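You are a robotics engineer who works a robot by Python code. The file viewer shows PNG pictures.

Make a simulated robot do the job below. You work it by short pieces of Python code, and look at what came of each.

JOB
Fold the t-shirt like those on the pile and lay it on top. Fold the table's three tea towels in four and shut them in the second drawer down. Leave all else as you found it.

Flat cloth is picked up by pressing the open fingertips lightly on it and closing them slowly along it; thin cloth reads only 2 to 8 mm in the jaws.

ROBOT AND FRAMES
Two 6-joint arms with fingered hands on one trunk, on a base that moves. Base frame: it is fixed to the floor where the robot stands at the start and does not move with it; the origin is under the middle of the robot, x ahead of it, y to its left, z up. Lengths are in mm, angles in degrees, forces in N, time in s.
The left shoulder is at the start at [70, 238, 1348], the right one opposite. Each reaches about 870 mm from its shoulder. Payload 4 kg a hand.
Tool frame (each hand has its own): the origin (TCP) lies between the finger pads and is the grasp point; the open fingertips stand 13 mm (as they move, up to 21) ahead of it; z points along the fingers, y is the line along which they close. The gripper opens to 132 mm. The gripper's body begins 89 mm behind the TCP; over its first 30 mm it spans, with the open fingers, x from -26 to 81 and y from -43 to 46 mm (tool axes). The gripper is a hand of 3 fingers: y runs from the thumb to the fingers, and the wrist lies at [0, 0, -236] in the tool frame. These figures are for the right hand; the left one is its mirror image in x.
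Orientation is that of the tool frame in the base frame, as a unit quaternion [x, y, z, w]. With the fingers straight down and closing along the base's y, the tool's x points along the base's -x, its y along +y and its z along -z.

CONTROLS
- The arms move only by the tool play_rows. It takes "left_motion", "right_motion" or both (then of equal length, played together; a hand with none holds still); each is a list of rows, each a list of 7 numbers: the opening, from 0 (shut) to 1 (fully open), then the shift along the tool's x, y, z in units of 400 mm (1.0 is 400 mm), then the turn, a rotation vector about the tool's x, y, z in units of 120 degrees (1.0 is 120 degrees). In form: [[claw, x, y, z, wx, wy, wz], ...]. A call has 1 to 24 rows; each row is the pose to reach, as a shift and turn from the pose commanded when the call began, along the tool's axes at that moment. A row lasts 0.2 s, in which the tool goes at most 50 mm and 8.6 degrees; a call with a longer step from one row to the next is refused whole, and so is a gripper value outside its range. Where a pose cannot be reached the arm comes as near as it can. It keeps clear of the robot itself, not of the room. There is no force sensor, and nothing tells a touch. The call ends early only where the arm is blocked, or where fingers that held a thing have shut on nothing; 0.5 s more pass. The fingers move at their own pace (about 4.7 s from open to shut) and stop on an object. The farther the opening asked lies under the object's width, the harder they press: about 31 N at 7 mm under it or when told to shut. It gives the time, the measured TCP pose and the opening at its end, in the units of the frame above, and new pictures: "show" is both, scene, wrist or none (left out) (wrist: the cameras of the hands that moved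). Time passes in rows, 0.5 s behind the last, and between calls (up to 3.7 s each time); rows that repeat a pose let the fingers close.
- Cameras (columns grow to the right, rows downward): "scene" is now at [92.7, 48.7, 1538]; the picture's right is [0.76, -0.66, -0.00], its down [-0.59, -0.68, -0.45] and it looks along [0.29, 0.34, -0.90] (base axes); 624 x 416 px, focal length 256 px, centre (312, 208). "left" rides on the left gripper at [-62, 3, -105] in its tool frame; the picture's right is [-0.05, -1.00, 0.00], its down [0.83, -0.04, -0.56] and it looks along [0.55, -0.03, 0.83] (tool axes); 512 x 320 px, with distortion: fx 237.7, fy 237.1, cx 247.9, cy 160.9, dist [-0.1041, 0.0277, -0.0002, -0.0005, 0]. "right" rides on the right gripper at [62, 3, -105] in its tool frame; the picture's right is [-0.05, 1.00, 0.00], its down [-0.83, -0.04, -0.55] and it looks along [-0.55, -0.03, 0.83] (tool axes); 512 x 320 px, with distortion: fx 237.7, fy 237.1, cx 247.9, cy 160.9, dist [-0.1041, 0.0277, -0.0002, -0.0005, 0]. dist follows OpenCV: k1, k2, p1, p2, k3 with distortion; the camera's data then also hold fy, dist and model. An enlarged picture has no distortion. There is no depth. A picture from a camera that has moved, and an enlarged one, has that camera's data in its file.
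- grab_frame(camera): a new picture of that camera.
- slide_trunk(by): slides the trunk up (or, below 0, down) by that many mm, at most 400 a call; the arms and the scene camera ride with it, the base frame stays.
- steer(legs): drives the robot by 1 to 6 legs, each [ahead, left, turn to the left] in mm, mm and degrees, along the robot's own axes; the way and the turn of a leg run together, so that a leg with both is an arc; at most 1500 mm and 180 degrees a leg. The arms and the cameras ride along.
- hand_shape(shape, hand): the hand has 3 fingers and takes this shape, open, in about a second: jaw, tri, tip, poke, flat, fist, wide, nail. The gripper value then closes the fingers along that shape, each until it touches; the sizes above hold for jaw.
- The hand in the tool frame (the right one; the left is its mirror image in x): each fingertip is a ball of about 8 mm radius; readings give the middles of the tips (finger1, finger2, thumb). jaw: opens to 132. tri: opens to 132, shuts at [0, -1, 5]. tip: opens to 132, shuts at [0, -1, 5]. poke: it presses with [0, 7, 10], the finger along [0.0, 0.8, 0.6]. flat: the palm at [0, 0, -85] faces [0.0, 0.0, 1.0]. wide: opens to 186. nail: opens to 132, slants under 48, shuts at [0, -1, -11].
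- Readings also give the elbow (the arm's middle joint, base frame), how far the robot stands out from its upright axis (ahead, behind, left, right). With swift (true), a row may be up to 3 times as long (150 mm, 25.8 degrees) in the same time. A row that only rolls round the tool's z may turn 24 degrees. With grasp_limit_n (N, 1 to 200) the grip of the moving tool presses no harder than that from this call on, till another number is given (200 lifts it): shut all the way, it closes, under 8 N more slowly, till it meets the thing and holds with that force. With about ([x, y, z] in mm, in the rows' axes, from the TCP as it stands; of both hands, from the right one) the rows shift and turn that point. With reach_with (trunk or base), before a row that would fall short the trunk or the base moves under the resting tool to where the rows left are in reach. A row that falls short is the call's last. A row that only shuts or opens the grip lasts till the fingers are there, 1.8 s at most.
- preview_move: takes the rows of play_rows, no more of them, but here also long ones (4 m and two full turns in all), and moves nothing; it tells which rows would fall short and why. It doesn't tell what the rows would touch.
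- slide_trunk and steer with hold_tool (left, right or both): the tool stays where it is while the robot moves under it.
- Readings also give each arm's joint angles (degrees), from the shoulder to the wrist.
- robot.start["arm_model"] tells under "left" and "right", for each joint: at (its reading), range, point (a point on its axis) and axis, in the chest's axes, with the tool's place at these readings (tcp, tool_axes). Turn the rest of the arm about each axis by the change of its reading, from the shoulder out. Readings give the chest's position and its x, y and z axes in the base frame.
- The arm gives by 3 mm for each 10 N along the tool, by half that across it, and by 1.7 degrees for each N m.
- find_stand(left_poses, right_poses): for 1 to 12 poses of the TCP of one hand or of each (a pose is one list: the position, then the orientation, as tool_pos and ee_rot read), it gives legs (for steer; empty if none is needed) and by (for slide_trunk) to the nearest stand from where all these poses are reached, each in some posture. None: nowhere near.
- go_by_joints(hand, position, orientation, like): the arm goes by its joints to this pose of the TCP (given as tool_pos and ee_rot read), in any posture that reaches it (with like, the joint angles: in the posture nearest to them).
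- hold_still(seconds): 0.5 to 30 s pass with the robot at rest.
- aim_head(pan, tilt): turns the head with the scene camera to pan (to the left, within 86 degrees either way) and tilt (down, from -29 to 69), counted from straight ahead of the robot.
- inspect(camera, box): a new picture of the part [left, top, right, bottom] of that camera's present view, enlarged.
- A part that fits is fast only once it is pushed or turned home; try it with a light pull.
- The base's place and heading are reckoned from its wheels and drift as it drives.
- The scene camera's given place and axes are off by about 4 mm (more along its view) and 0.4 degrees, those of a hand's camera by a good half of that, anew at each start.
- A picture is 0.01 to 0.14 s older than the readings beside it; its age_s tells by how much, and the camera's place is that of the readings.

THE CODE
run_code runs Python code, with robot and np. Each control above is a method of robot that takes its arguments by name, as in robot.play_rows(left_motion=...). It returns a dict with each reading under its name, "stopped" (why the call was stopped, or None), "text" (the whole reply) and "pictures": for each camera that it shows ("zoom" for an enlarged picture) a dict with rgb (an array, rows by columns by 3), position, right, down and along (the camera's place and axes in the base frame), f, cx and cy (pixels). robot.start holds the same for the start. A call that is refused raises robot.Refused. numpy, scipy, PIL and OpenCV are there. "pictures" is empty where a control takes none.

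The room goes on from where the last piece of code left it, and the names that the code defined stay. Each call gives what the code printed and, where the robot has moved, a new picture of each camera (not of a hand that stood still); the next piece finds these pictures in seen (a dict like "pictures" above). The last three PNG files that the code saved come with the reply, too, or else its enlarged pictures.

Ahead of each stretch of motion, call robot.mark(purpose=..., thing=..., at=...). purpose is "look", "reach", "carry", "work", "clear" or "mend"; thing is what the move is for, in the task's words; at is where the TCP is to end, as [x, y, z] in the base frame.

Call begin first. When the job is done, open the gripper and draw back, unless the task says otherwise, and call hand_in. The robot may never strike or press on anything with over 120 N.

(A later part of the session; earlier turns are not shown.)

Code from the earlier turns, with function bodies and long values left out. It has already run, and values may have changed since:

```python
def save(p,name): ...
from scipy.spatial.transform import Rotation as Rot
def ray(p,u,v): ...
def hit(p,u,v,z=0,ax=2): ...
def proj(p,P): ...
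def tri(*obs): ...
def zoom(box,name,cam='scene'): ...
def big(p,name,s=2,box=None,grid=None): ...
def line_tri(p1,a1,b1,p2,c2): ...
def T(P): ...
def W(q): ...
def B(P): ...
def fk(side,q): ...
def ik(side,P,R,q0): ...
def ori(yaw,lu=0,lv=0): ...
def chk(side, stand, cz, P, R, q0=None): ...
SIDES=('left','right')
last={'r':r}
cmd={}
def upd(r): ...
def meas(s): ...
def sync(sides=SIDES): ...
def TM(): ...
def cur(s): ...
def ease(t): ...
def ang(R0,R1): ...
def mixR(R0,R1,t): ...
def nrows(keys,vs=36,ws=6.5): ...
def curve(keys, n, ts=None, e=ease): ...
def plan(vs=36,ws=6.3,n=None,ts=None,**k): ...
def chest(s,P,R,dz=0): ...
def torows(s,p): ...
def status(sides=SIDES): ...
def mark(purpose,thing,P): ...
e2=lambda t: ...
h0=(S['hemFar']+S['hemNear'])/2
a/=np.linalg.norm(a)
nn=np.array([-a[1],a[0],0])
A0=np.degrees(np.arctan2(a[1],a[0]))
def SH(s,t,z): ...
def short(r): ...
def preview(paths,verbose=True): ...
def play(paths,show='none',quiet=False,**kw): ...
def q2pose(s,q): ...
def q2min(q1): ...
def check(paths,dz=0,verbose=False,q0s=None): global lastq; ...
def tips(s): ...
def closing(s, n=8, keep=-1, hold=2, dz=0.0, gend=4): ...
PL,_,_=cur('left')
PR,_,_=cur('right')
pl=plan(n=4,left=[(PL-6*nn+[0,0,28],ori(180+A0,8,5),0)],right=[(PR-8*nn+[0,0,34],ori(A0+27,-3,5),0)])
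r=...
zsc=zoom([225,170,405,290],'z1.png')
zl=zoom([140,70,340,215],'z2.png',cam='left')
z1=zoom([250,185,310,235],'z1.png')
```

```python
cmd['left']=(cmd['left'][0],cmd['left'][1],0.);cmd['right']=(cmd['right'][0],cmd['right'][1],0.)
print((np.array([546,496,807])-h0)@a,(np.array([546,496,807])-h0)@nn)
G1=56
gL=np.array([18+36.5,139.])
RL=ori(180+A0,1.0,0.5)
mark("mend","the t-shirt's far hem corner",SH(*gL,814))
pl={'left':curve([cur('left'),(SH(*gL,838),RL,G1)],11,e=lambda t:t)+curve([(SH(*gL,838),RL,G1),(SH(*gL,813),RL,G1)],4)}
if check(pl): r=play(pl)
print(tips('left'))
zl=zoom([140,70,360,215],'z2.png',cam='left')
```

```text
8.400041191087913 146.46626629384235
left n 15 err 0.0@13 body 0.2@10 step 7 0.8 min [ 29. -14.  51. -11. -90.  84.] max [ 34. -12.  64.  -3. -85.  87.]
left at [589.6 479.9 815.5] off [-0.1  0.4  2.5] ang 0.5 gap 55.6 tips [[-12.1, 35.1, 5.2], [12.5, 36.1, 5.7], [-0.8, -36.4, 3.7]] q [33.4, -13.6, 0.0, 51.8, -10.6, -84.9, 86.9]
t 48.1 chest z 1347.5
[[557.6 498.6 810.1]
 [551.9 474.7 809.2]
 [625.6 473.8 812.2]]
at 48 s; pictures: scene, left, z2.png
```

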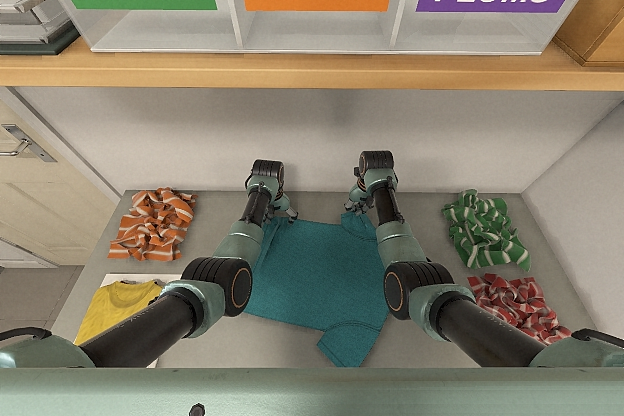

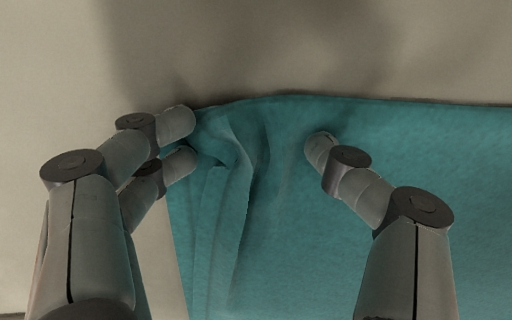

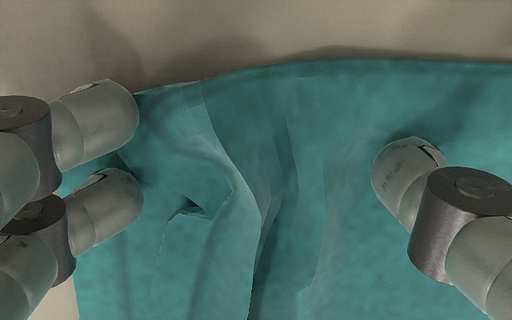

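```python
def closing(s,keep=-1,hold=2,dz=-3.5,gend=0,Rend=None,rate=5.2,Rstart=None):
    P,R,g=cur(s);y=R[:,1].copy();y[2]=0;out=[];n=int(np.ceil(g/rate))
    R0=R if Rstart is None else Rstart
    for i in range(1,n+1):
        gi=g*(1-i/n);Ri=R0 if Rend is None else mixR(R0,Rend,(i/n)**2)
        out.append((P+keep*y*(g-gi)/2+np.array([0,0,dz*np.clip(1-gi/14,0,1)]),Ri,gi))
    return out+[out[-1]]*hold
for keep,l0,l1 in [(-1,-1,4),(-0.7,-1,3),(-0.5,-1,2)]:
    pl={'left':closing('left',keep=keep,Rstart=ori(180+A0,l0,0.5),Rend=ori(180+A0,l1,0.5))}
    check(pl);preview(pl)
```

```text
left n 13 err 0.0@6 body -0.7@7 step 3 0.9 min [ 34. -15.  49. -13. -84.  87.] max [ 35. -14.  50.  -8. -83.  88.]
preview: left hand would fall short: row 3, 4, 5, 6, 7, 8, 9, 10, 11, 12, 13 (row 3: the arm would meet the robot's body; short by 3.0 mm and 0.0 degrees; the last pose is in reach with the trunk moved by 50.0 mm; with reach_with the robot looks for a place from which the rows are in reach)
left fingertips at the last pose, as now bent (base frame): [[-1306.0, -484.0, 803.0], [-1283.0, -487.0, 802.0], [-1288.0, -413.0, 808.0]]
left n 13 err 0.0@4 body -0.2@7 step 2 0.7 min [ 34. -15.  49. -13. -84.  87.] max [ 35. -14.  50.  -9. -83.  88.]
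preview: left hand would fall short: row 5, 6, 7, 8, 9, 10, 11, 12, 13 (row 5: the arm would meet the robot's body; short by 4.0 mm and 1.0 degrees; the last pose is in reach with the trunk moved by 50.0 mm; with reach_with the robot looks for a place from which the rows are in reach)
left fingertips at the last pose, as now bent (base frame): [[-1307.0, -492.0, 803.0], [-1283.0, -495.0, 803.0], [-1289.0, -422.0, 808.0]]
left n 13 err 0.0@2 body 0.0@7 step 2 0.5 min [ 34. -15.  49. -13. -84.  87.] max [ 35. -14.  50. -10. -83.  88.]
preview: left hand would fall short: row 7, 8, 9, 10 (row 7: the arm would meet the robot's body; short by 4.0 mm and 1.0 degrees; another posture of the arm reaches the last pose; with reach_with the robot looks for a place from which the rows are in reach)
left fingertips at the last pose, as now bent (base frame): [[-1308.0, -498.0, 804.0], [-1284.0, -501.0, 803.0], [-1290.0, -427.0, 807.0]]
at 48 s; pictures: scene
```

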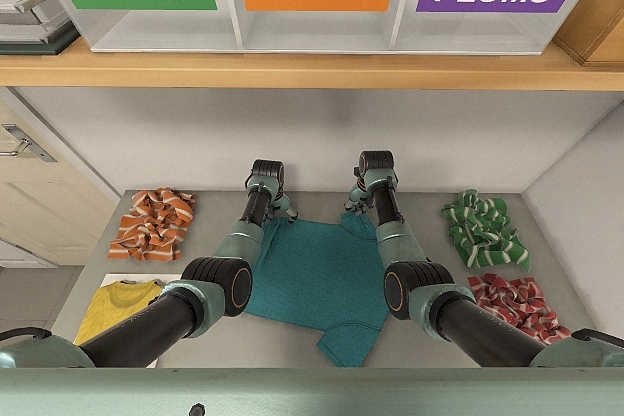

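```python
def q2min(q1): return np.interp(q1,[-60,10,25,45],[-9,-9.5,-11.8,-16.8])
def okprev(pl):
    pv=preview(pl,False)
    ok='every row is in reach' in pv
    if not ok: print(pv['text'][:600])
    return ok
pl={'left':closing('left',keep=-0.5,Rstart=ori(180+A0,0,0.5),Rend=ori(180+A0,4,0.5),hold=3)}
check(pl)
if okprev(pl):
    r=play(pl,grasp_limit_n=12)
    zl=zoom([140,70,360,215],'z2.png',cam='left');z1=zoom([250,185,310,235],'z1.png')
```

```text
left n 14 err 0.0@1 body 0.1@5 step 2 0.7 min [ 34. -14.  50. -11. -84.  87.] max [ 34. -13.  50.  -7. -83.  87.]
left at [600.4 478.2 813.9] off [-3.   1.4  4.4] ang 0.5 gap 10.4 tips [[-12.0, 9.2, 2.3], [11.7, 10.0, 2.9], [-0.4, -8.1, 0.5]] q [33.4, -13.6, 0.0, 51.5, -7.9, -84.4, 86.4]
t 51.1 chest z 1347.5
at 51 s; pictures: scene, left, z2.png, z1.png
```

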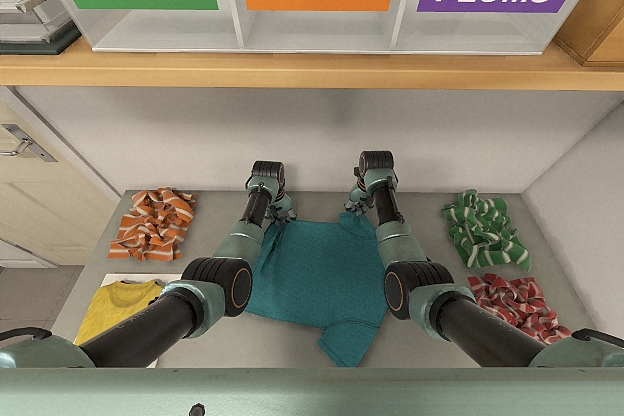

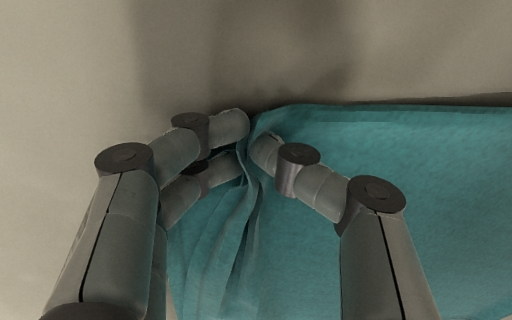

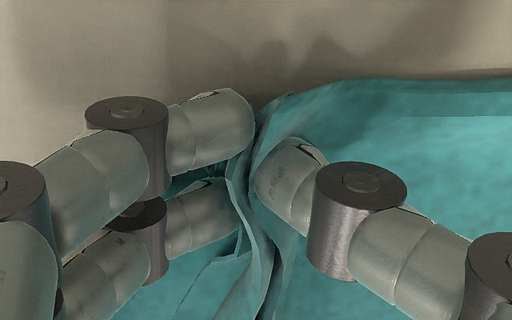

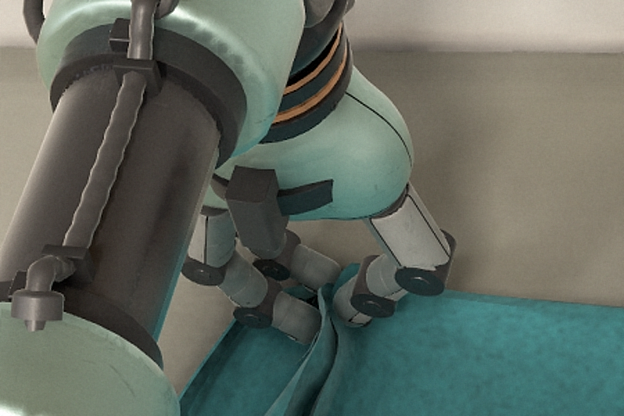

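```python
def ST(P): d=np.array(P)-h0;return np.array([d@a,d@nn,P[2]])
print(ST(cur('left')[0]),ST(cur('right')[0]))
N=20
def arc(s0,s1,t0,t1,z0,z1,H,R0,R1,n,g=0,p0=0.):
    out=[]
    for i in range(1,n+1):
        w=ease(i/n);ph=p0+(np.pi-p0)*w
        c=(np.cos(p0)-np.cos(ph))/(np.cos(p0)+1)
        c=0.7*c+0.3*w
        z=z0+(z1-z0)*w+H*(np.sin(ph)-np.sin(p0)*(1-w))
        out.append((SH(s0+(s1-s0)*w,t0+(t1-t0)*c,z),mixR(R0,R1,w),g))
    return out
sL=ST(cur('left')[0]);sR=ST(cur('right')[0])
fold1={'left':arc(sL[0],58,sL[1],36,sL[2]+3,832,42,cur('left')[1],ori(180+A0,15,35),N),
       'right':arc(sR[0],314,sR[1],-42,sR[2],840,108,cur('right')[1],ori(A0-18,-24,35),N,p0=0.25)}
print([ST(p[0]) for p in fold1['right']][::2]);print([ST(p[0]) for p in fold1['left']][::2])
print(check(fold1),okprev(fold1))
```

```text
[ 68.5 139.  809.5] [301.7 210.6 847.7]
[array([302. , 206.3, 856.8]), array([303. , 191.9, 879.9]), array([304.2, 168.3, 905.1]), array([305.6, 135.2, 926.1]), array([307.1,  95.4, 937.1]), array([308.6,  54. , 934.7]), array([310.1,  16.9, 919.5]), array([311.5, -11.6, 896. ]), array([312.7, -29.9, 870.4]), array([313.6, -39.5, 848.4])]
[array([ 68.2, 138. , 816.8]), array([ 67.4, 133.8, 828.2]), array([ 66.4, 125.6, 841.5]), array([ 65.2, 112.9, 853.8]), array([ 63.9,  96.4, 862.2]), array([ 62.6,  78.6, 864.7]), array([ 61.3,  62.1, 861. ]), array([ 60.1,  49.4, 853.1]), array([ 59.1,  41.2, 843.6]), array([ 58.3,  37. , 835.2])]
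left n 20 err 0.0@4 body -6.6@10 step 9 2.3 min [-13. -16.  54.  -8. -88.  70.] max [ 32. -12. 106.   7. -59.  86.]
right n 20 err 0.0@17 body -6.5@13 step 21 3.6 min [ -36.  -16.   65.   -4. -102.   80.] max [ 31.  -9. 128.  23. -54. 101.]
left hand would fall short: row 2, 3, 4, 5, 6, 7, 8, 9, 10, 11, 12, 13, 14, 15, 16, 17, 18, 19, 20 (row 2: the arm would meet the robot's body; short by 6.0 mm and 1.0 degrees; the last pose is in reach with the trunk moved by 100.0 mm; with reach_with the robot looks for a place from which the rows are in reach)
right hand would fall short: row 7, 8, 9, 10, 11, 12, 13, 14, 15, 16, 17, 18, 19, 20 (row 7: the arm would meet the robot's body; short by 19.0 mm and 3.0 degrees; the last pose is in reach with the trunk moved by 100.0 mm; with reach_with the robot looks for a place from which the ro
False False
at 51 s; pictures: scene
```

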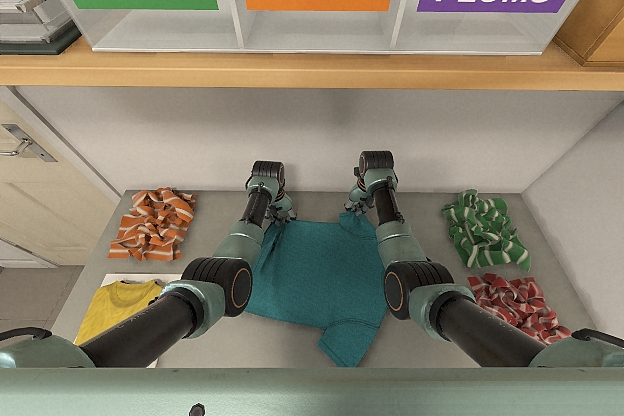

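```python
from scipy.ndimage import maximum_filter1d, gaussian_filter1d
def addlean(R,d): return Rot.from_rotvec(np.radians([0,-d,0])).as_matrix()@R
def autolean(paths,margin=0.8,dz=0,q0s=None):
    out={}
    for s,p in paths.items():
        sg=1 if s=='left' else -1
        q=np.array(last['r'][s+'_joint angles']) if q0s is None else q0s[s];need=[]
        for P,R,g in p:
            d=0
            for it in range(8):
                q,e=ik(s,*chest(s,P,addlean(R,sg*d),dz),q);m=q[1]-q2min(q[0])
                if m>=margin-0.05: break
                d+=(margin-m)*1.5
            need.append(d)
        need=np.array(need)
        sm=np.maximum(need,gaussian_filter1d(maximum_filter1d(np.r_[need,[need[-1]]*3],3),1.0,mode='nearest')[:len(need)]*np.minimum(1,np.arange(1,len(need)+1)/3))
        if sm.max()>0: print(s,'extra lean',sm.round())
        out[s]=[(P,addlean(R,sg*d),g) for (P,R,g),d in zip(p,sm)]
    return out
fold1={'left':arc(sL[0],58,sL[1],36,sL[2]+3,834,42,cur('left')[1],ori(180+A0,15,28),N),
       'right':arc(sR[0],314,sR[1],-42,sR[2],842,108,cur('right')[1],ori(A0-18,-24,28),N,p0=0.25)}
fold1=autolean(fold1)
print(check(fold1),okprev(fold1))
```

```text
left extra lean [ 2.  3.  6.  7.  8.  9.  9. 10. 10. 10. 10. 10. 10.  9.  9.  8.  7.  6.  6.  5.]
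right extra lean [ 0.  0.  0.  0.  0.  1.  3.  5.  6.  8.  9. 10. 10. 11. 10. 10.  9.  8.  7.  6.]
left n 20 err 0.0@0 body 0.8@1 step 9 3.2 min [ -9. -13.  54.  -4. -89.  75.] max [ 32.  -7. 104.  15. -68.  85.]
right n 20 err 0.0@8 body 2.1@5 step 21 4.5 min [ -32.   -9.   65.   -4. -104.   80.] max [ 31.  -2. 125.  30. -63. 112.]
left hand would fall short: row 7, 8, 9, 10, 11, 12, 13, 14, 15, 16, 17, 18, 19, 20 (row 7: the arm would meet the robot's body; short by 6.0 mm and 1.0 degrees; another posture of the arm reaches the last pose; with reach_with the robot looks for a place from which the rows are in reach)
left fingertips at the last pose, as now bent (base frame): [[-1204.0, -491.0, 836.0], [-1183.0, -492.0, 823.0], [-1190.0, -475.0, 835.0]]
right fingertips at the last pose, as now bent (base frame): [[-1103.0, -232.0, 844.0], [-1081.0, -242.0, 839.0], [-1090.0, -235.0, 842.0]]
True False
at 51 s; pictures: scene
```

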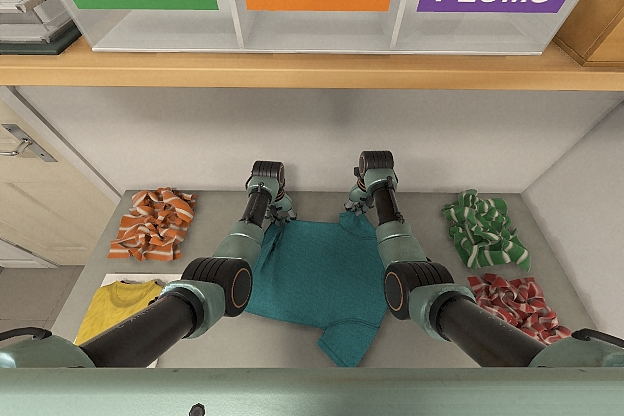

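```python
import re
q=np.array(last['r']['left_joint angles'])
for i,(P,R,g) in enumerate(fold1['left']):
    q,e=ik('left',*chest('left',P,R),q)
    if i in (4,5,6,7,10,15,19): print(i+1,q)
def firstbad(s,p):
    pv=preview({s:p},False)
    m=re.search(r'fall short: row (\d+)',pv['text'])
    return (int(m.group(1))-1 if m else None),pv['text']
for s in SIDES:
  out=[]
  for q1,q4 in [(-50,130),(-30,125),(-15,110),(0,100),(10,90),(10,120),(20,75),(20,100),(30,60),(40,50),(50,40)]:
    q=np.array(last['r'][s+'_joint angles']);q[0]=q1;q[3]=q4;q[4]=0;q[5]=-70
    q2s=np.arange(-2,-23,-1.);p=[]
    for q2 in q2s:
        q[1]=q2;p.append(q2pose(s,q))
    i,t=firstbad(s,p);out.append((q1,q4,None if i is None else float(q2s[i]),re.findall(r'short by ([\d.]+) mm',t)[:1]))
  print(s,out)
```

```text
5 [ 23.6 -10.4   0.   71.4   4.2 -88.2  82.5]
6 [ 21.1 -10.1   0.   75.9   5.6 -88.8  82.2]
7 [ 18.5  -9.8   0.   80.4   6.9 -89.1  81.9]
8 [ 15.8  -9.4   0.   84.7   8.2 -89.1  81.6]
11 [  7.4  -8.3   0.   95.6  11.6 -86.6  80.6]
16 [ -4.3  -7.1   0.  103.8  14.7 -75.9  77.4]
20 [ -8.6  -7.6   0.  104.1  13.9 -68.1  74.5]
left [(-50, 130, -2.0, ['403.0']), (-30, 125, -2.0, ['256.0']), (-15, 110, -2.0, ['186.0']), (0, 100, -2.0, ['129.0']), (10, 90, -10.0, ['4.0']), (10, 120, -2.0, ['311.0']), (20, 75, -11.0, ['12.0']), (20, 100, -2.0, ['252.0']), (30, 60, -14.0, ['11.0']), (40, 50, -17.0, ['13.0']), (50, 40, -19.0, ['6.0'])]
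right [(-50, 130, -12.0, ['5.0']), (-30, 125, -10.0, ['5.0']), (-15, 110, -11.0, ['9.0']), (0, 100, -11.0, ['9.0']), (10, 90, -11.0, ['12.0']), (10, 120, -11.0, ['7.0']), (20, 75, -11.0, ['12.0']), (20, 100, -11.0, ['9.0']), (30, 60, -14.0, ['10.0']), (40, 50, -17.0, ['12.0']), (50, 40, -19.0, ['4.0'])]
at 51 s; pictures: scene
```

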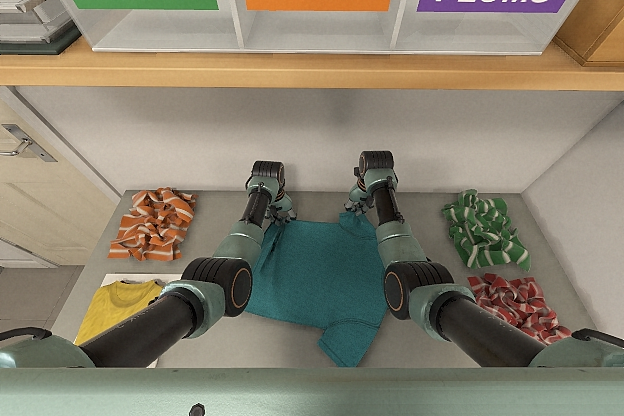

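```python
def q2min(q1): return np.interp(q1,[-60,20,30,40,50,70],[-9,-9.4,-12.6,-15.6,-18.2,-22])
fold1={'left':arc(sL[0],58,sL[1],36,sL[2]+3,834,42,cur('left')[1],ori(180+A0,15,28),N),
       'right':arc(sR[0],314,sR[1],-42,sR[2],842,108,cur('right')[1],ori(A0-18,-22,28),N,p0=0.25)}
fold1=autolean(fold1,0.6)
if check(fold1) and okprev(fold1):
    mark("work","the t-shirt's far side",SH(314,-42,842))
    r=play(fold1)
    z1=zoom([215,200,425,372],'z1.png')
```

```text
left extra lean [ 3.  4.  7.  9. 10. 11. 11. 11. 11. 10. 10. 10. 10.  9.  9.  8.  7.  6.  6.  5.]
right extra lean [ 0.  0.  0.  1.  2.  3.  4.  6.  8. 10. 12. 13. 14. 14. 14. 14. 13. 12. 11.  9.]
left n 20 err 0.0@0 body 0.6@1 step 9 3.9 min [ -9. -13.  54.  -4. -89.  74.] max [ 32.  -7. 104.  14. -68.  85.]
right n 20 err 0.0@17 body 1.4@5 step 21 4.7 min [ -32.   -9.   65.   -4. -104.   80.] max [ 31.   0. 124.  33. -62. 113.]
left at [572.5 378.3 833.6] off [-0.4  0.4 -0.4] ang 0.2 gap 4.8 tips [[-12.0, 8.2, 4.2], [12.2, 7.5, 4.3], [0.7, -7.8, 2.4]] q [-8.3, -7.6, 0.0, 104.0, 13.7, -68.4, 74.6]
right at [808.3 250.1 842.3] off [-0.1 -0.9  0.3] ang 0.2 gap 0.0 tips [[12.1, 0.9, 4.6], [-12.9, 0.6, 4.0], [0.1, -5.4, 2.1]] q [-31.9, -3.8, 0.0, 119.7, 31.4, -61.7, 110.5]
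t 56.4 chest z 1347.4
at 56 s; pictures: scene, right, left, z1.png
```

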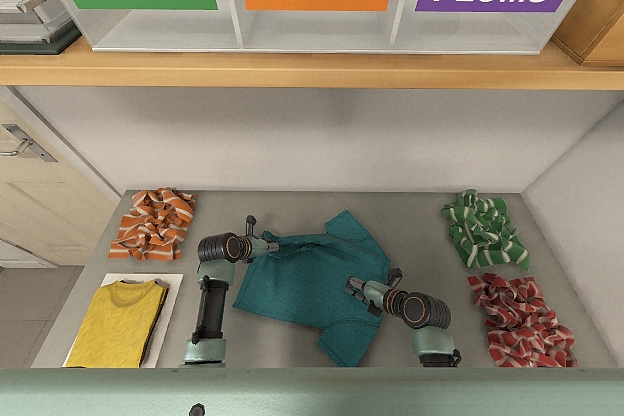

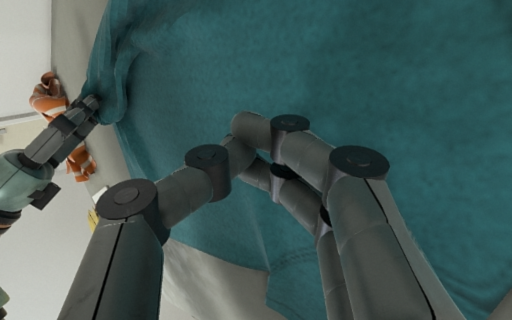

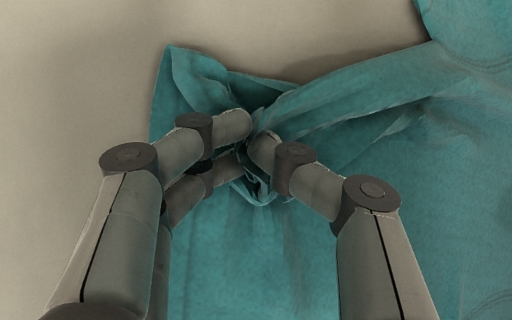

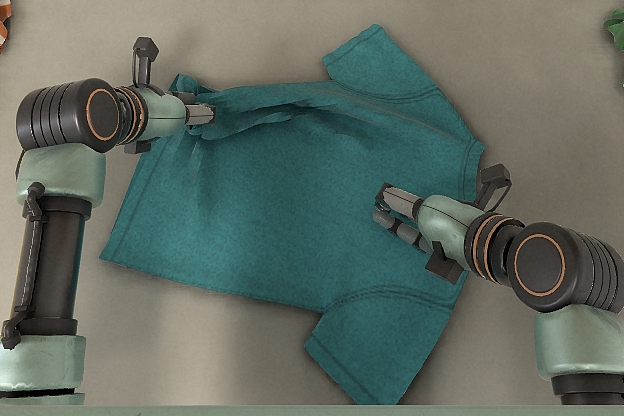

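```python
def TP(p,u,v,z=806): return T(hit(p,u,v,z))
for n,uv in dict(cin=(322,58),cout=(378,24),sh=(443,92),neckF=(484,146),hemN=(99,258),pitN=(322,315),foldhem=(178,74),pit=(331,78)).items():
    P=TP(z1,*uv);print(n,P,ST(P))
z2=zoom([300,200,400,266],'z2.png')
```

```text
cin [737.2 474.4 806. ] [200.1 163.  806. ]
cout [819.7 532.6 806. ] [269.5 236.3 806. ]
sh [899.4 421.8 806. ] [369.5 143.5 806. ]
neckF [941.5 344.4 806. ] [426.   75.8 806. ]
hemN [475.  203.8 806. ] [  -3.6 -154.   806. ]
pitN [730.4 145.5 806. ] [ 258.4 -160.8  806. ]
foldhem [538.6 447.4 806. ] [ 10.7  97.3 806. ]
pit [748.9 442.5 806. ] [217.8 134.  806. ]
at 56 s; pictures: z2.png
```

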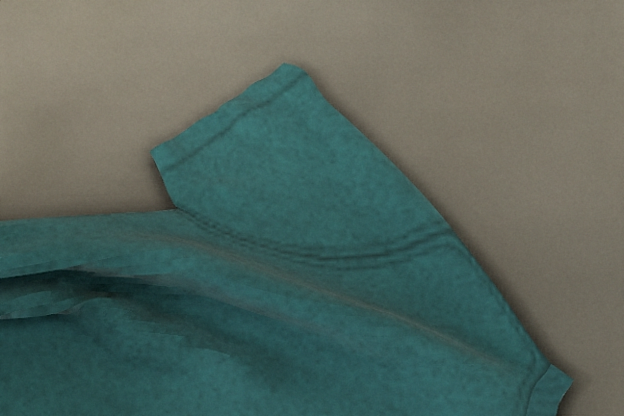

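```python
def pinchR(yaw,th=1.0,lean=0.):
    # upright pinch; th lowers the thumb to the fingers' level; lean turns about the closing line
    return ori(yaw)@Rot.from_rotvec(np.radians([0,lean,0])).as_matrix()@Rot.from_rotvec(np.radians([-th,0,0])).as_matrix()
Rt=pinchR(35.2);print((Rt@np.array([0,-36,4]))[2],(Rt@np.array([0,36,5.3]))[2])
PG=np.array([794.4,487.8,813.])
for dz in (0,30,50,70):
    print(dz,check({'right':[(PG+[0,0,30],Rt,56),(PG,Rt,56),(PG-[0,0,3],Rt,0)]},dz=dz))
```

```text
-4.627677412367771 -4.670906152586667
right n 3 err 0.0@1 body -1.0@0 step 30 0.0 min [ 36. -15.  43. -13. -88.  65.] max [ 38. -15.  51. -13. -81.  66.]
0 False
right n 3 err 0.0@1 body 0.2@0 step 30 0.0 min [ 38. -15.  30. -13. -82.  66.] max [ 42. -14.  43. -12. -73.  68.]
30 True
right n 3 err 1.1@2 body 1.4@0 step 30 0.0 min [ 40. -14.  11. -12. -77.  67.] max [ 50. -13.  36. -11. -61.  70.]
50 False
right n 3 err 9.2@2 body 3.0@0 step 30 0.0 min [ 44. -14.  11. -11. -70.  68.] max [ 49. -13.  26. -11. -58.  70.]
70 False
at 56 s; pictures: none, as the robot has not moved
```

```python
mark("mend","the t-shirt's far sleeve",PG)
r=upd(robot.slide_trunk(by=36,hold_tool='left'));sync();status()
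pl=autolean(plan(n=14,right=[(np.array([815,400,885.]),ori(15,-12,10),40),(PG+[0,0,22],Rt,56)]),0.2)
pl['right']+=curve([pl['right'][-1],(PG,Rt,56)],3)
if check(pl) and okprev(pl):
    r=play(pl);print(tips('right'))
```

```text
left at [572.5 378.5 833.9] off [0. 0. 0.] ang 0.0 gap 4.8 tips [[-12.0, 8.2, 4.2], [12.2, 7.5, 4.3], [0.7, -7.8, 2.4]] q [-8.0, -6.7, 0.0, 97.3, 15.2, -62.2, 73.1]
right at [808.5 250.5 877.7] off [0. 0. 0.] ang 0.0 gap 0.0 tips [[12.4, 2.0, 4.5], [-11.1, 2.0, 4.5], [-0.2, -5.9, 1.6]] q [-31.8, -3.7, 0.0, 119.7, 31.5, -61.7, 110.5]
t 57.7 chest z 1382.9
right extra lean [0. 0. 0. 0. 1. 2. 3. 5. 7. 8. 8. 7. 6. 3.]
right n 17 err 0.0@4 body 0.2@10 step 23 6.2 min [-29. -14.  29. -12. -92.  64.] max [ 42.  -4. 119.  30. -65. 109.]
right at [794.  488.4 815.6] off [-0.4  0.6  2.6] ang 0.2 gap 55.2 tips [[12.2, 35.2, 5.4], [-11.8, 34.6, 5.9], [0.9, -37.2, 3.9]] q [41.2, -13.7, 0.0, 31.5, -11.7, -73.2, 67.5]
t 61.6 chest z 1383.0
[[815.8 518.8 810.9]
 [829.2 498.8 810.3]
 [763.2 467.8 811. ]]
at 62 s; pictures: scene, right
```

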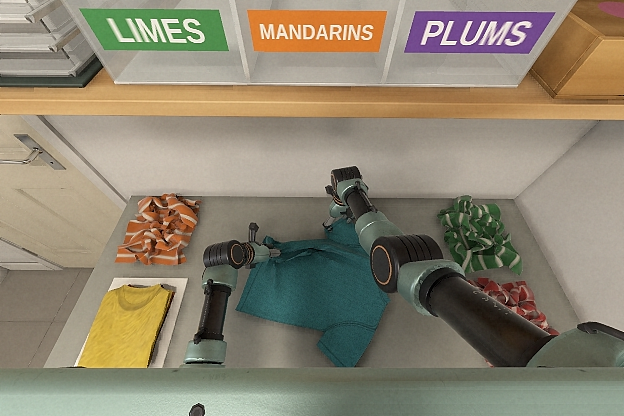

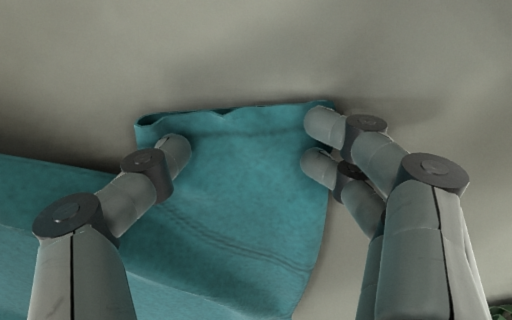

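```python
pl={'right':closing('right',keep=0,dz=-3,hold=3)}
if okprev(pl):
    r=play(pl,grasp_limit_n=12)
    zr=zoom([150,60,350,205],'z3.png',cam='right')
```

```text
right at [794.9 488.7 813.5] off [0.5 0.9 3.5] ang 0.3 gap 6.4 tips [[11.6, 8.1, 3.1], [-11.9, 7.9, 4.0], [-0.9, -5.8, 1.1]] q [42.2, -13.6, 0.0, 29.4, -11.7, -72.2, 67.9]
t 65.9 chest z 1383.0
at 66 s; pictures: scene, right, z3.png
```

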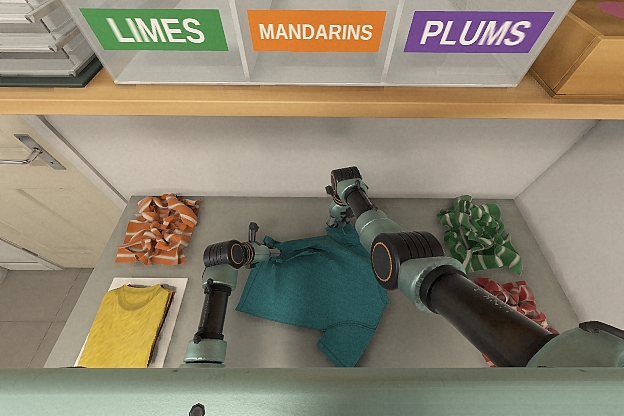

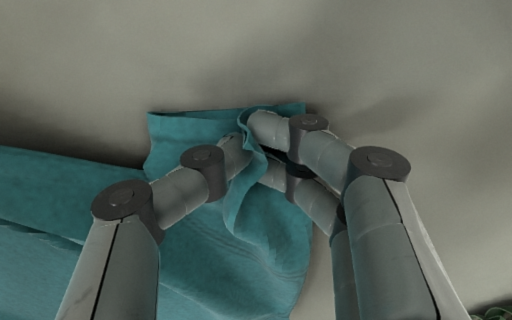

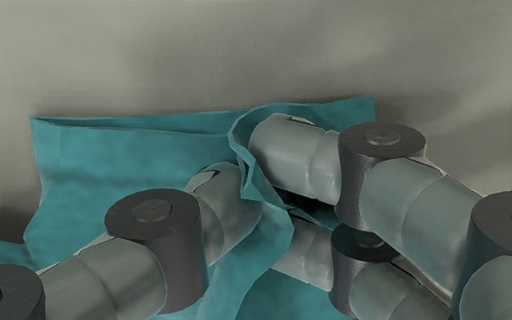

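```python
print(ST(cur('right')[0]))
mark("work","the t-shirt's far side",SH(314,-33,842))
pl=autolean(plan(n=12,left=[(SH(58,62,856),ori(180+A0,19,18),0),(SH(56,88,862),ori(180+A0,19,10),0)],right=[(SH(285,178,872),ori(A0+35,-5,6),0),(SH(318,110,932),ori(A0+10,-14,14),0)],ts=[0,1,2]),0.5)
if check(pl) and okprev(pl):
    r=play(pl);z1=zoom([215,200,425,372],'z1.png')
```

```text
[253.5 187.4 810. ]
right extra lean [0. 0. 0. 1. 1. 1. 1. 1. 1. 1. 0. 0.]
left n 12 err 0.0@5 body 2.2@4 step 6 2.1 min [ -7.  -7.  82.  12. -85.  74.] max [ 14.  -6.  97.  15. -64.  79.]
right n 12 err 0.0@6 body 0.5@6 step 19 5.7 min [  7. -13.  34. -11. -96.  68.] max [ 40.  -8. 104.   6. -74.  93.]
left at [581.4 429.5 862.3] off [0.3 0.3 0.3] ang 0.4 gap 4.4 tips [[-11.7, 6.9, 4.0], [12.2, 7.5, 4.3], [0.7, -7.8, 2.4]] q [13.1, -6.7, 0.0, 82.9, 12.3, -85.4, 79.7]
right at [841.8 398.9 931.9] off [-0.5 -0.3 -0.1] ang 0.1 gap 2.0 tips [[12.2, 7.6, 4.1], [-12.3, 7.1, 4.1], [0.2, -5.3, 2.2]] q [6.4, -7.9, 0.0, 104.6, 6.0, -96.8, 93.0]
t 69.1 chest z 1382.9
at 70 s; pictures: scene, right, left, z1.png
```

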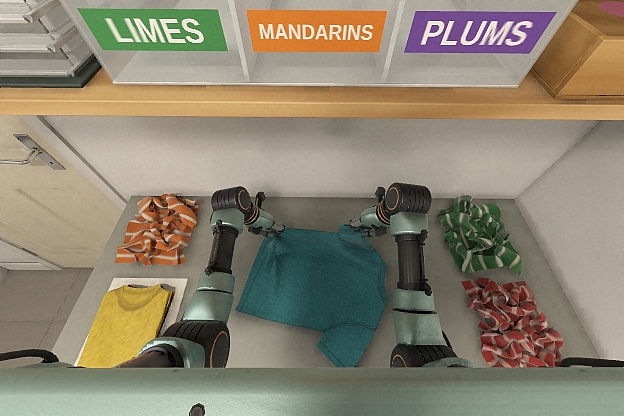

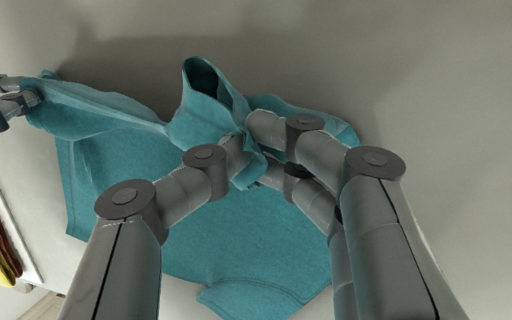

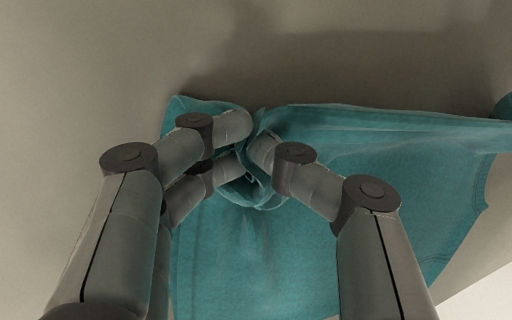

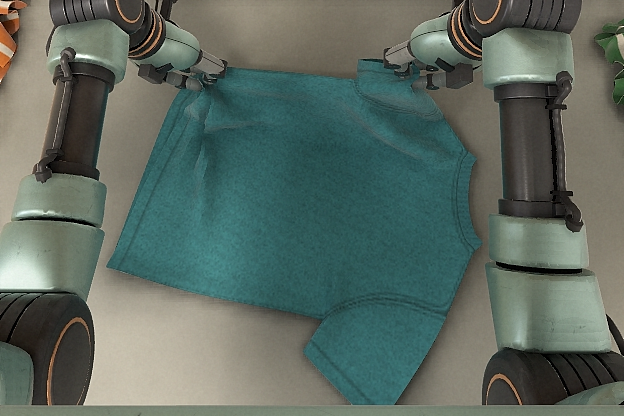

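```python
for n,uv in dict(neckF=(476,158),neckN=(481,243),hemN=(108,266),pitN=(322,318),shN=(447,318),cinN=(304,352),hemmid=(142,178)).items():
    P=TP(z1,*uv);print(n,P,ST(P))
print(ST(TP(seen['left'],172,95)), ST(TP(seen['right'],358,140)))
```

```text
neckF [939.4 343.7 806. ] [424.1  74.7 806. ]
neckN [927.7 234.2 806. ] [434.3 -34.9 806. ]
hemN [476.8 204.4 806. ] [  -1.9 -153.1  806. ]
pitN [731.8 149.3 806. ] [ 258.9 -156.8  806. ]
shN [874.9 150.2 806. ] [ 399.  -127.6  806. ]
cinN [711.1 114.6 806. ] [ 245.4 -194.8  806. ]
hemmid [501.7 313.4 806. ] [  1.  -41.3 806. ]
[ 20.8 110.6 806. ] [397.6  97.9 806. ]
at 70 s; pictures: none, as the robot has not moved
```

```python
pl=autolean(plan(n=12,left=[(SH(55,64,853),ori(180+A0,19,22),0),(SH(55,46,833),ori(180+A0,19,32),0)],right=[(SH(320,35,900),ori(A0-5,-22,24),0),(SH(318,-22,842),ori(A0-18,-26,32),0)],ts=[0,1,2]),0.5)
if check(pl) and okprev(pl):
    r=play(pl);z1=zoom([215,200,425,372],'z1.png')
```

```text
left n 12 err 0.0@6 body 2.3@8 step 5 2.5 min [ -9.  -7.  84.  12. -84.  70.] max [ 12.  -7.  96.  16. -57.  79.]
right n 12 err 0.0@9 body 1.6@0 step 16 4.0 min [-30.  -8. 106.   7. -95.  94.] max [  4.  -6. 117.  27. -54. 106.]
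left at [571.9 388.2 833.7] off [ 0.  -0.2  0.7] ang 0.2 gap 4.4 tips [[-11.7, 6.9, 4.0], [12.2, 7.5, 4.3], [0.7, -7.8, 2.4]] q [-8.7, -7.0, 0.0, 96.5, 15.5, -56.7, 70.3]
right at [816.2 269.6 842.6] off [-0.1 -0.1  0.6] ang 0.4 gap 2.0 tips [[12.2, 7.6, 4.1], [-12.3, 7.1, 4.1], [0.2, -5.3, 2.2]] q [-29.5, -5.7, 0.0, 112.4, 26.9, -54.2, 105.1]
t 72.5 chest z 1382.9
at 72 s; pictures: scene, right, left, z1.png
```

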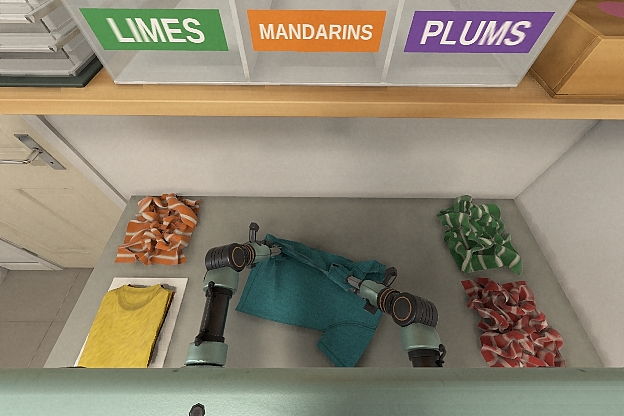

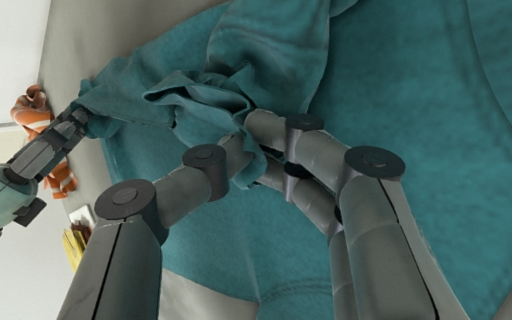

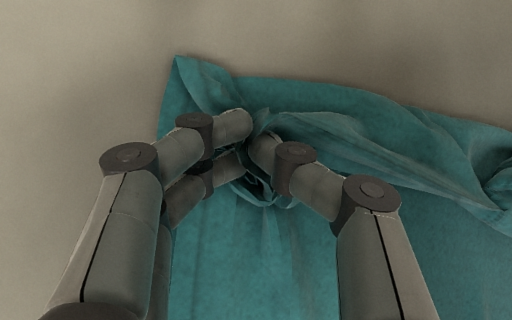

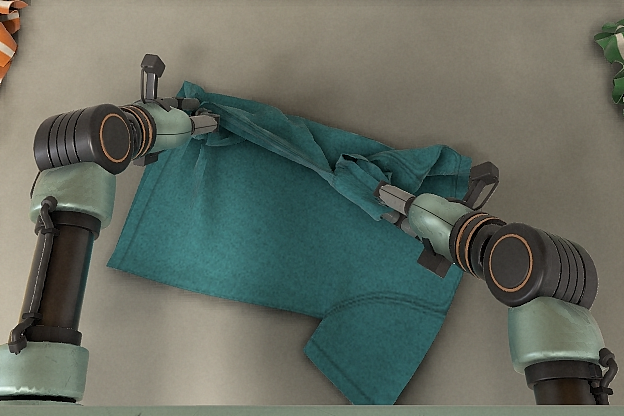

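```python
for n,uv in dict(f0=(185,81),f1=(250,101),f2=(320,124),f3=(395,150),f4=(445,145),f5=(472,158),hemN=(108,266),pitN=(322,318)).items():
    P=TP(z1,*uv,808);print(n,P,ST(P))
z2=zoom([250,222,330,275],'z2.png');z3=zoom([315,245,395,298],'z3.png')
```

```text
f0 [542.6 455.1 808. ] [ 13.2 105.7 808. ]
f1 [636.8 423.9 808. ] [111.7  93.7 808. ]
f2 [734.  389.5 808. ] [213.7  79.1 808. ]
f3 [833.1 352.4 808. ] [318.2  62.3 808. ]
f4 [900.5 360.  808. ] [382.8  83.  808. ]
f5 [933.7 341.9 808. ] [418.9  71.8 808. ]
hemN [477.3 202.8 808. ] [  -1.1 -154.5  808. ]
pitN [731.8 147.8 808. ] [ 259.2 -158.2  808. ]
at 72 s; pictures: z2.png, z3.png
```

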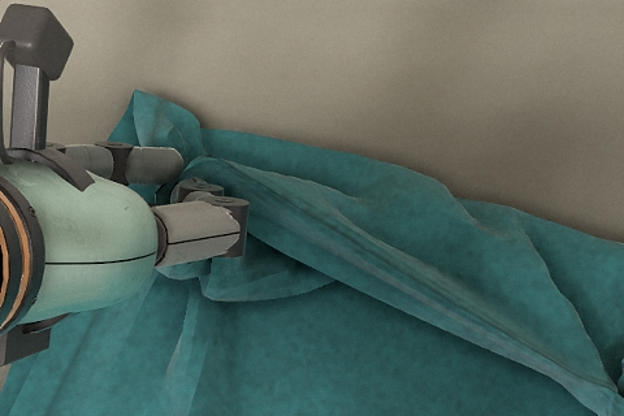

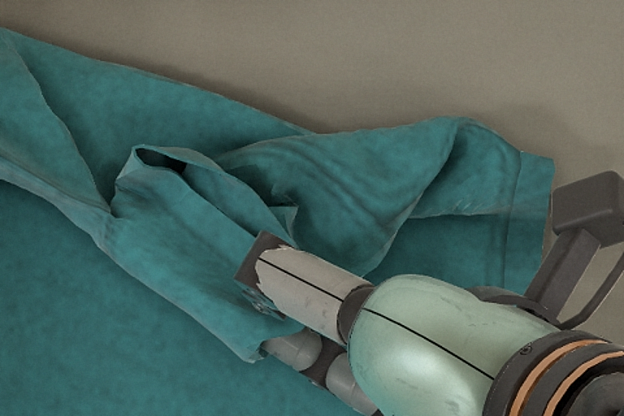

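```python
def oriD(d,y):
    d=np.array(d,float);d/=np.linalg.norm(d);y=np.array(y,float);y=y-(y@d)*d;y/=np.linalg.norm(y);return np.stack([np.cross(y,d),y,d],1)
mark("mend","the t-shirt's far side",SH(322,12,836))
pl=autolean(plan(n=11,left=[(SH(55,64,853),ori(180+A0,18,30),0),(SH(56,84,862),ori(180+A0,18,28),0)],right=[(SH(322,45,905),ori(A0,-20,32),0),(SH(328,122,930),ori(A0+12,-14,30),0)],ts=[0,1,2]),0.5)
if check(pl) and okprev(pl):
    r=play(pl);z1=zoom([215,200,425,372],'z1.png')
```

```text
left n 11 err 0.0@2 body 0.7@10 step 6 0.5 min [ -8.  -9.  94.  11. -67.  71.] max [  0.  -7.  97.  15. -58.  74.]
right n 11 err 0.0@2 body 1.6@5 step 19 4.5 min [-28.  -8. 111.   8. -77.  88.] max [ -3.  -6. 118.  26. -56. 104.]
left at [581.  425.7 862.6] off [0.6 0.3 0.6] ang 0.3 gap 4.4 tips [[-11.7, 6.9, 4.0], [12.2, 7.5, 4.3], [0.7, -7.8, 2.4]] q [-0.2, -9.0, 0.0, 94.6, 10.3, -66.6, 74.4]
right at [854.  410.1 930.4] off [-0.5  1.1  0.4] ang 0.2 gap 1.6 tips [[12.2, 7.6, 4.1], [-12.3, 7.1, 4.1], [0.2, -5.3, 2.2]] q [-3.2, -6.5, 0.0, 110.8, 8.1, -77.9, 87.9]
t 75.1 chest z 1382.9
at 75 s; pictures: scene, right, left, z1.png
```

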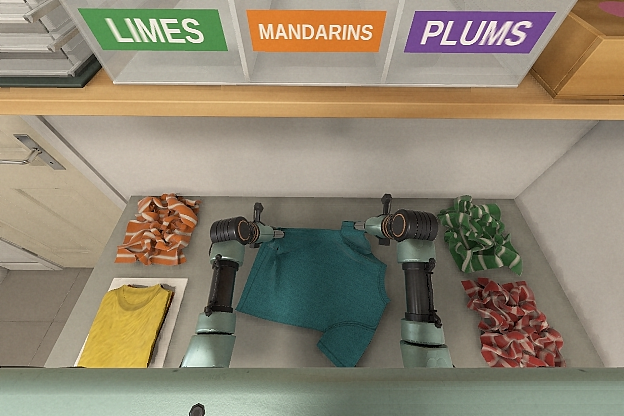

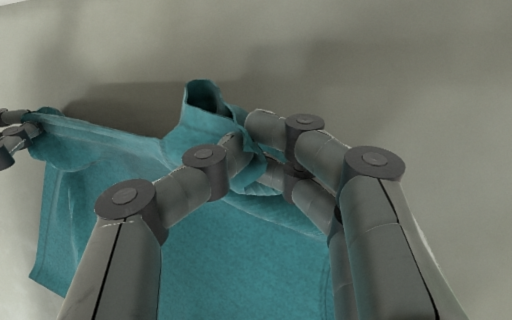

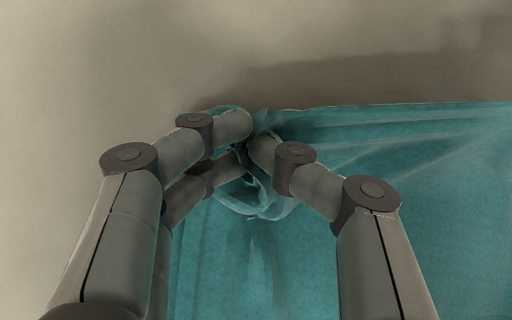

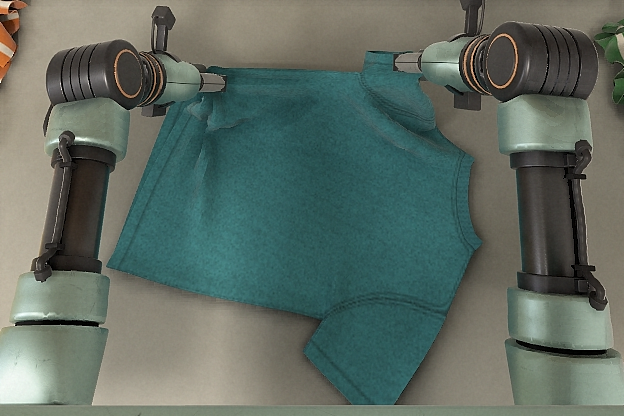

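```python
RLe=oriD([0.27,0.80,-0.53],[-1,0.25,0]);RRe=oriD([-0.25,0.80,-0.53],[1,0,0])
pl=autolean(plan(n=13,left=[(SH(54,62,850),mixR(cur('left')[1],RLe,.5),0),(SH(53,42,828),RLe,0)],right=[(SH(326,62,885),mixR(cur('right')[1],RRe,.5),0),(SH(322,8,834),RRe,0)],ts=[0,1,2]),0.5)
if check(pl) and okprev(pl):
    r=play(pl);z1=zoom([215,200,425,372],'z1.png')
    z2=zoom([250,222,330,275],'z2.png');z3=zoom([315,235,395,288],'z3.png')
```

```text
right extra lean [0. 0. 0. 1. 2. 2. 3. 3. 3. 4. 4. 4. 4.]
left n 13 err 0.0@8 body 0.5@3 step 5 2.7 min [-18.  -9.  91.  11. -65.  40.] max [ -1.  -7.  98.  37. -23.  74.]
right n 13 err 0.0@3 body 0.5@12 step 14 2.6 min [-33.  -9. 101.   8. -75.  35.] max [ -5.  -7. 114.  51. -21.  87.]
left at [569.3 384.5 828.6] off [ 0.2 -0.3  0.6] ang 0.2 gap 4.4 tips [[-11.7, 6.9, 4.0], [12.2, 7.5, 4.3], [0.7, -7.8, 2.4]] q [-17.8, -7.4, 0.0, 91.4, 37.4, -23.3, 39.7]
right at [826.2 298.9 835. ] off [0.1 0.5 1. ] ang 0.4 gap 1.6 tips [[12.2, 7.6, 4.1], [-12.3, 7.1, 4.1], [0.2, -5.3, 2.2]] q [-32.6, -8.8, 0.0, 101.6, 49.1, -21.2, 37.2]
t 78.7 chest z 1382.9
at 79 s; pictures: scene, right, left, z1.png, z2.png, z3.png
```

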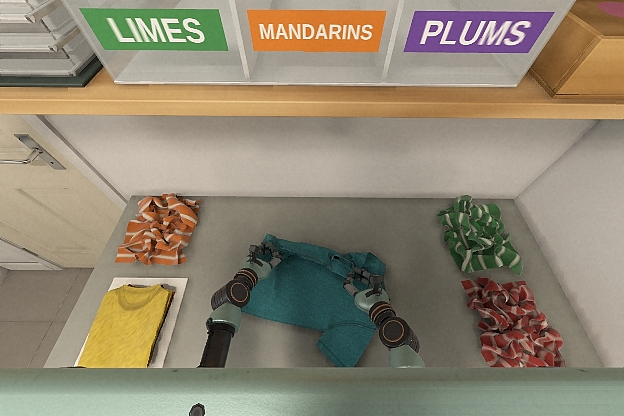

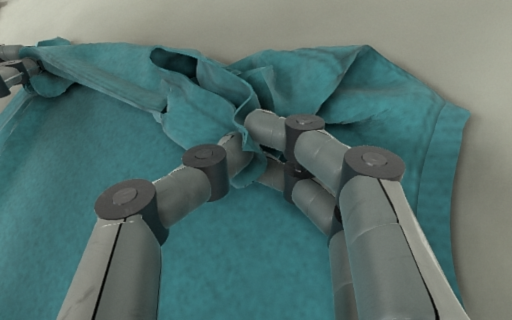

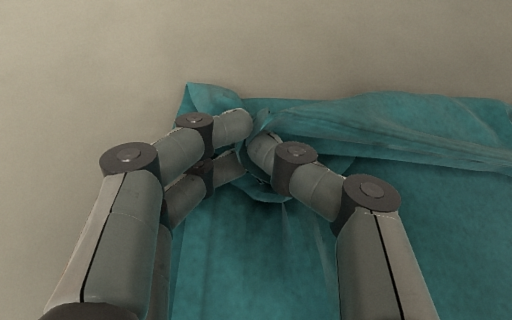

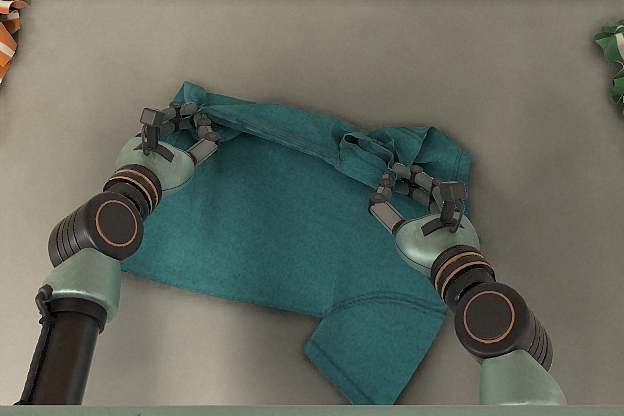

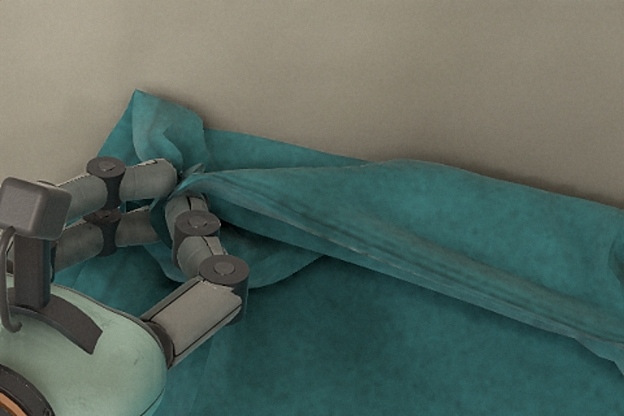

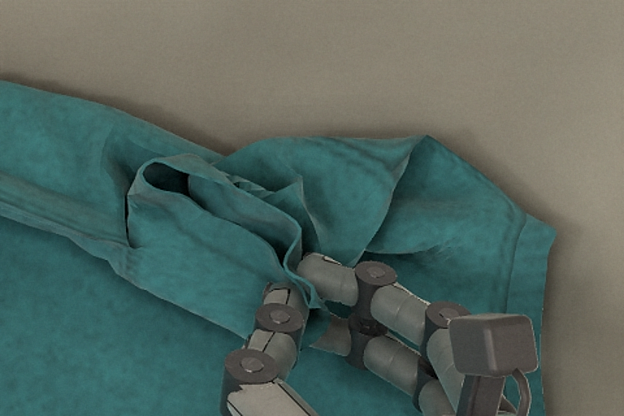

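```python
mark("clear","the t-shirt's far side",[900,200,960])
PL,RL,_=cur('left');PR,RR,_=cur('right')
pl={'left':[(PL-a*1.2*i,RL,min(44,5.6*i)) for i in range(1,9)],'right':[(PR,RR,min(44,5.6*i)) for i in range(1,9)]}
pl['left']+=curve([pl['left'][-1],(PL-a*14-nn*35+[0,0,35],RL,54),(np.array([470,290,930]),ori(175,5,30),56)],9)
pl['right']+=curve([pl['right'][-1],(PR-nn*35+[8,0,35],RR,54),(np.array([935,240,930]),ori(0,-8,30),56)],9)
pl=autolean(pl,0.4)
if check(pl) and okprev(pl):
    r=play(pl);z1=zoom([215,200,425,372],'z1.png')
    z2=zoom([250,222,330,275],'z2.png');z3=zoom([315,235,395,288],'z3.png')
```

```text
right extra lean [0. 0. 0. 0. 0. 0. 0. 1. 3. 5. 6. 7. 6. 4. 2. 0. 0.]
left n 17 err 0.0@16 body 2.1@0 step 23 5.3 min [-29.  -7.  91.   7. -75.  40.] max [-17.   5. 130.  38. -23.  88.]
right n 17 err 0.0@9 body 0.5@0 step 25 5.8 min [-43.  -9. 101.  12. -67.  35.] max [-32.  15. 136.  57. -21. 101.]
left at [471.  289.4 929.7] off [ 1.  -0.6 -0.3] ang 0.3 gap 55.2 tips [[-12.2, 35.4, 5.1], [12.7, 34.4, 5.1], [0.0, -35.9, 4.2]] q [-25.4, 3.7, 0.0, 130.3, 7.1, -74.5, 87.1]
right at [935.3 240.6 931.1] off [0.3 0.6 1.1] ang 0.2 gap 55.2 tips [[12.0, 34.8, 5.4], [-12.0, 35.3, 4.4], [-0.4, -36.9, 3.4]] q [-36.4, 14.9, 0.0, 136.1, 14.0, -67.8, 100.9]
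t 83.3 chest z 1382.9
at 83 s; pictures: scene, right, left, z1.png, z2.png, z3.png
```

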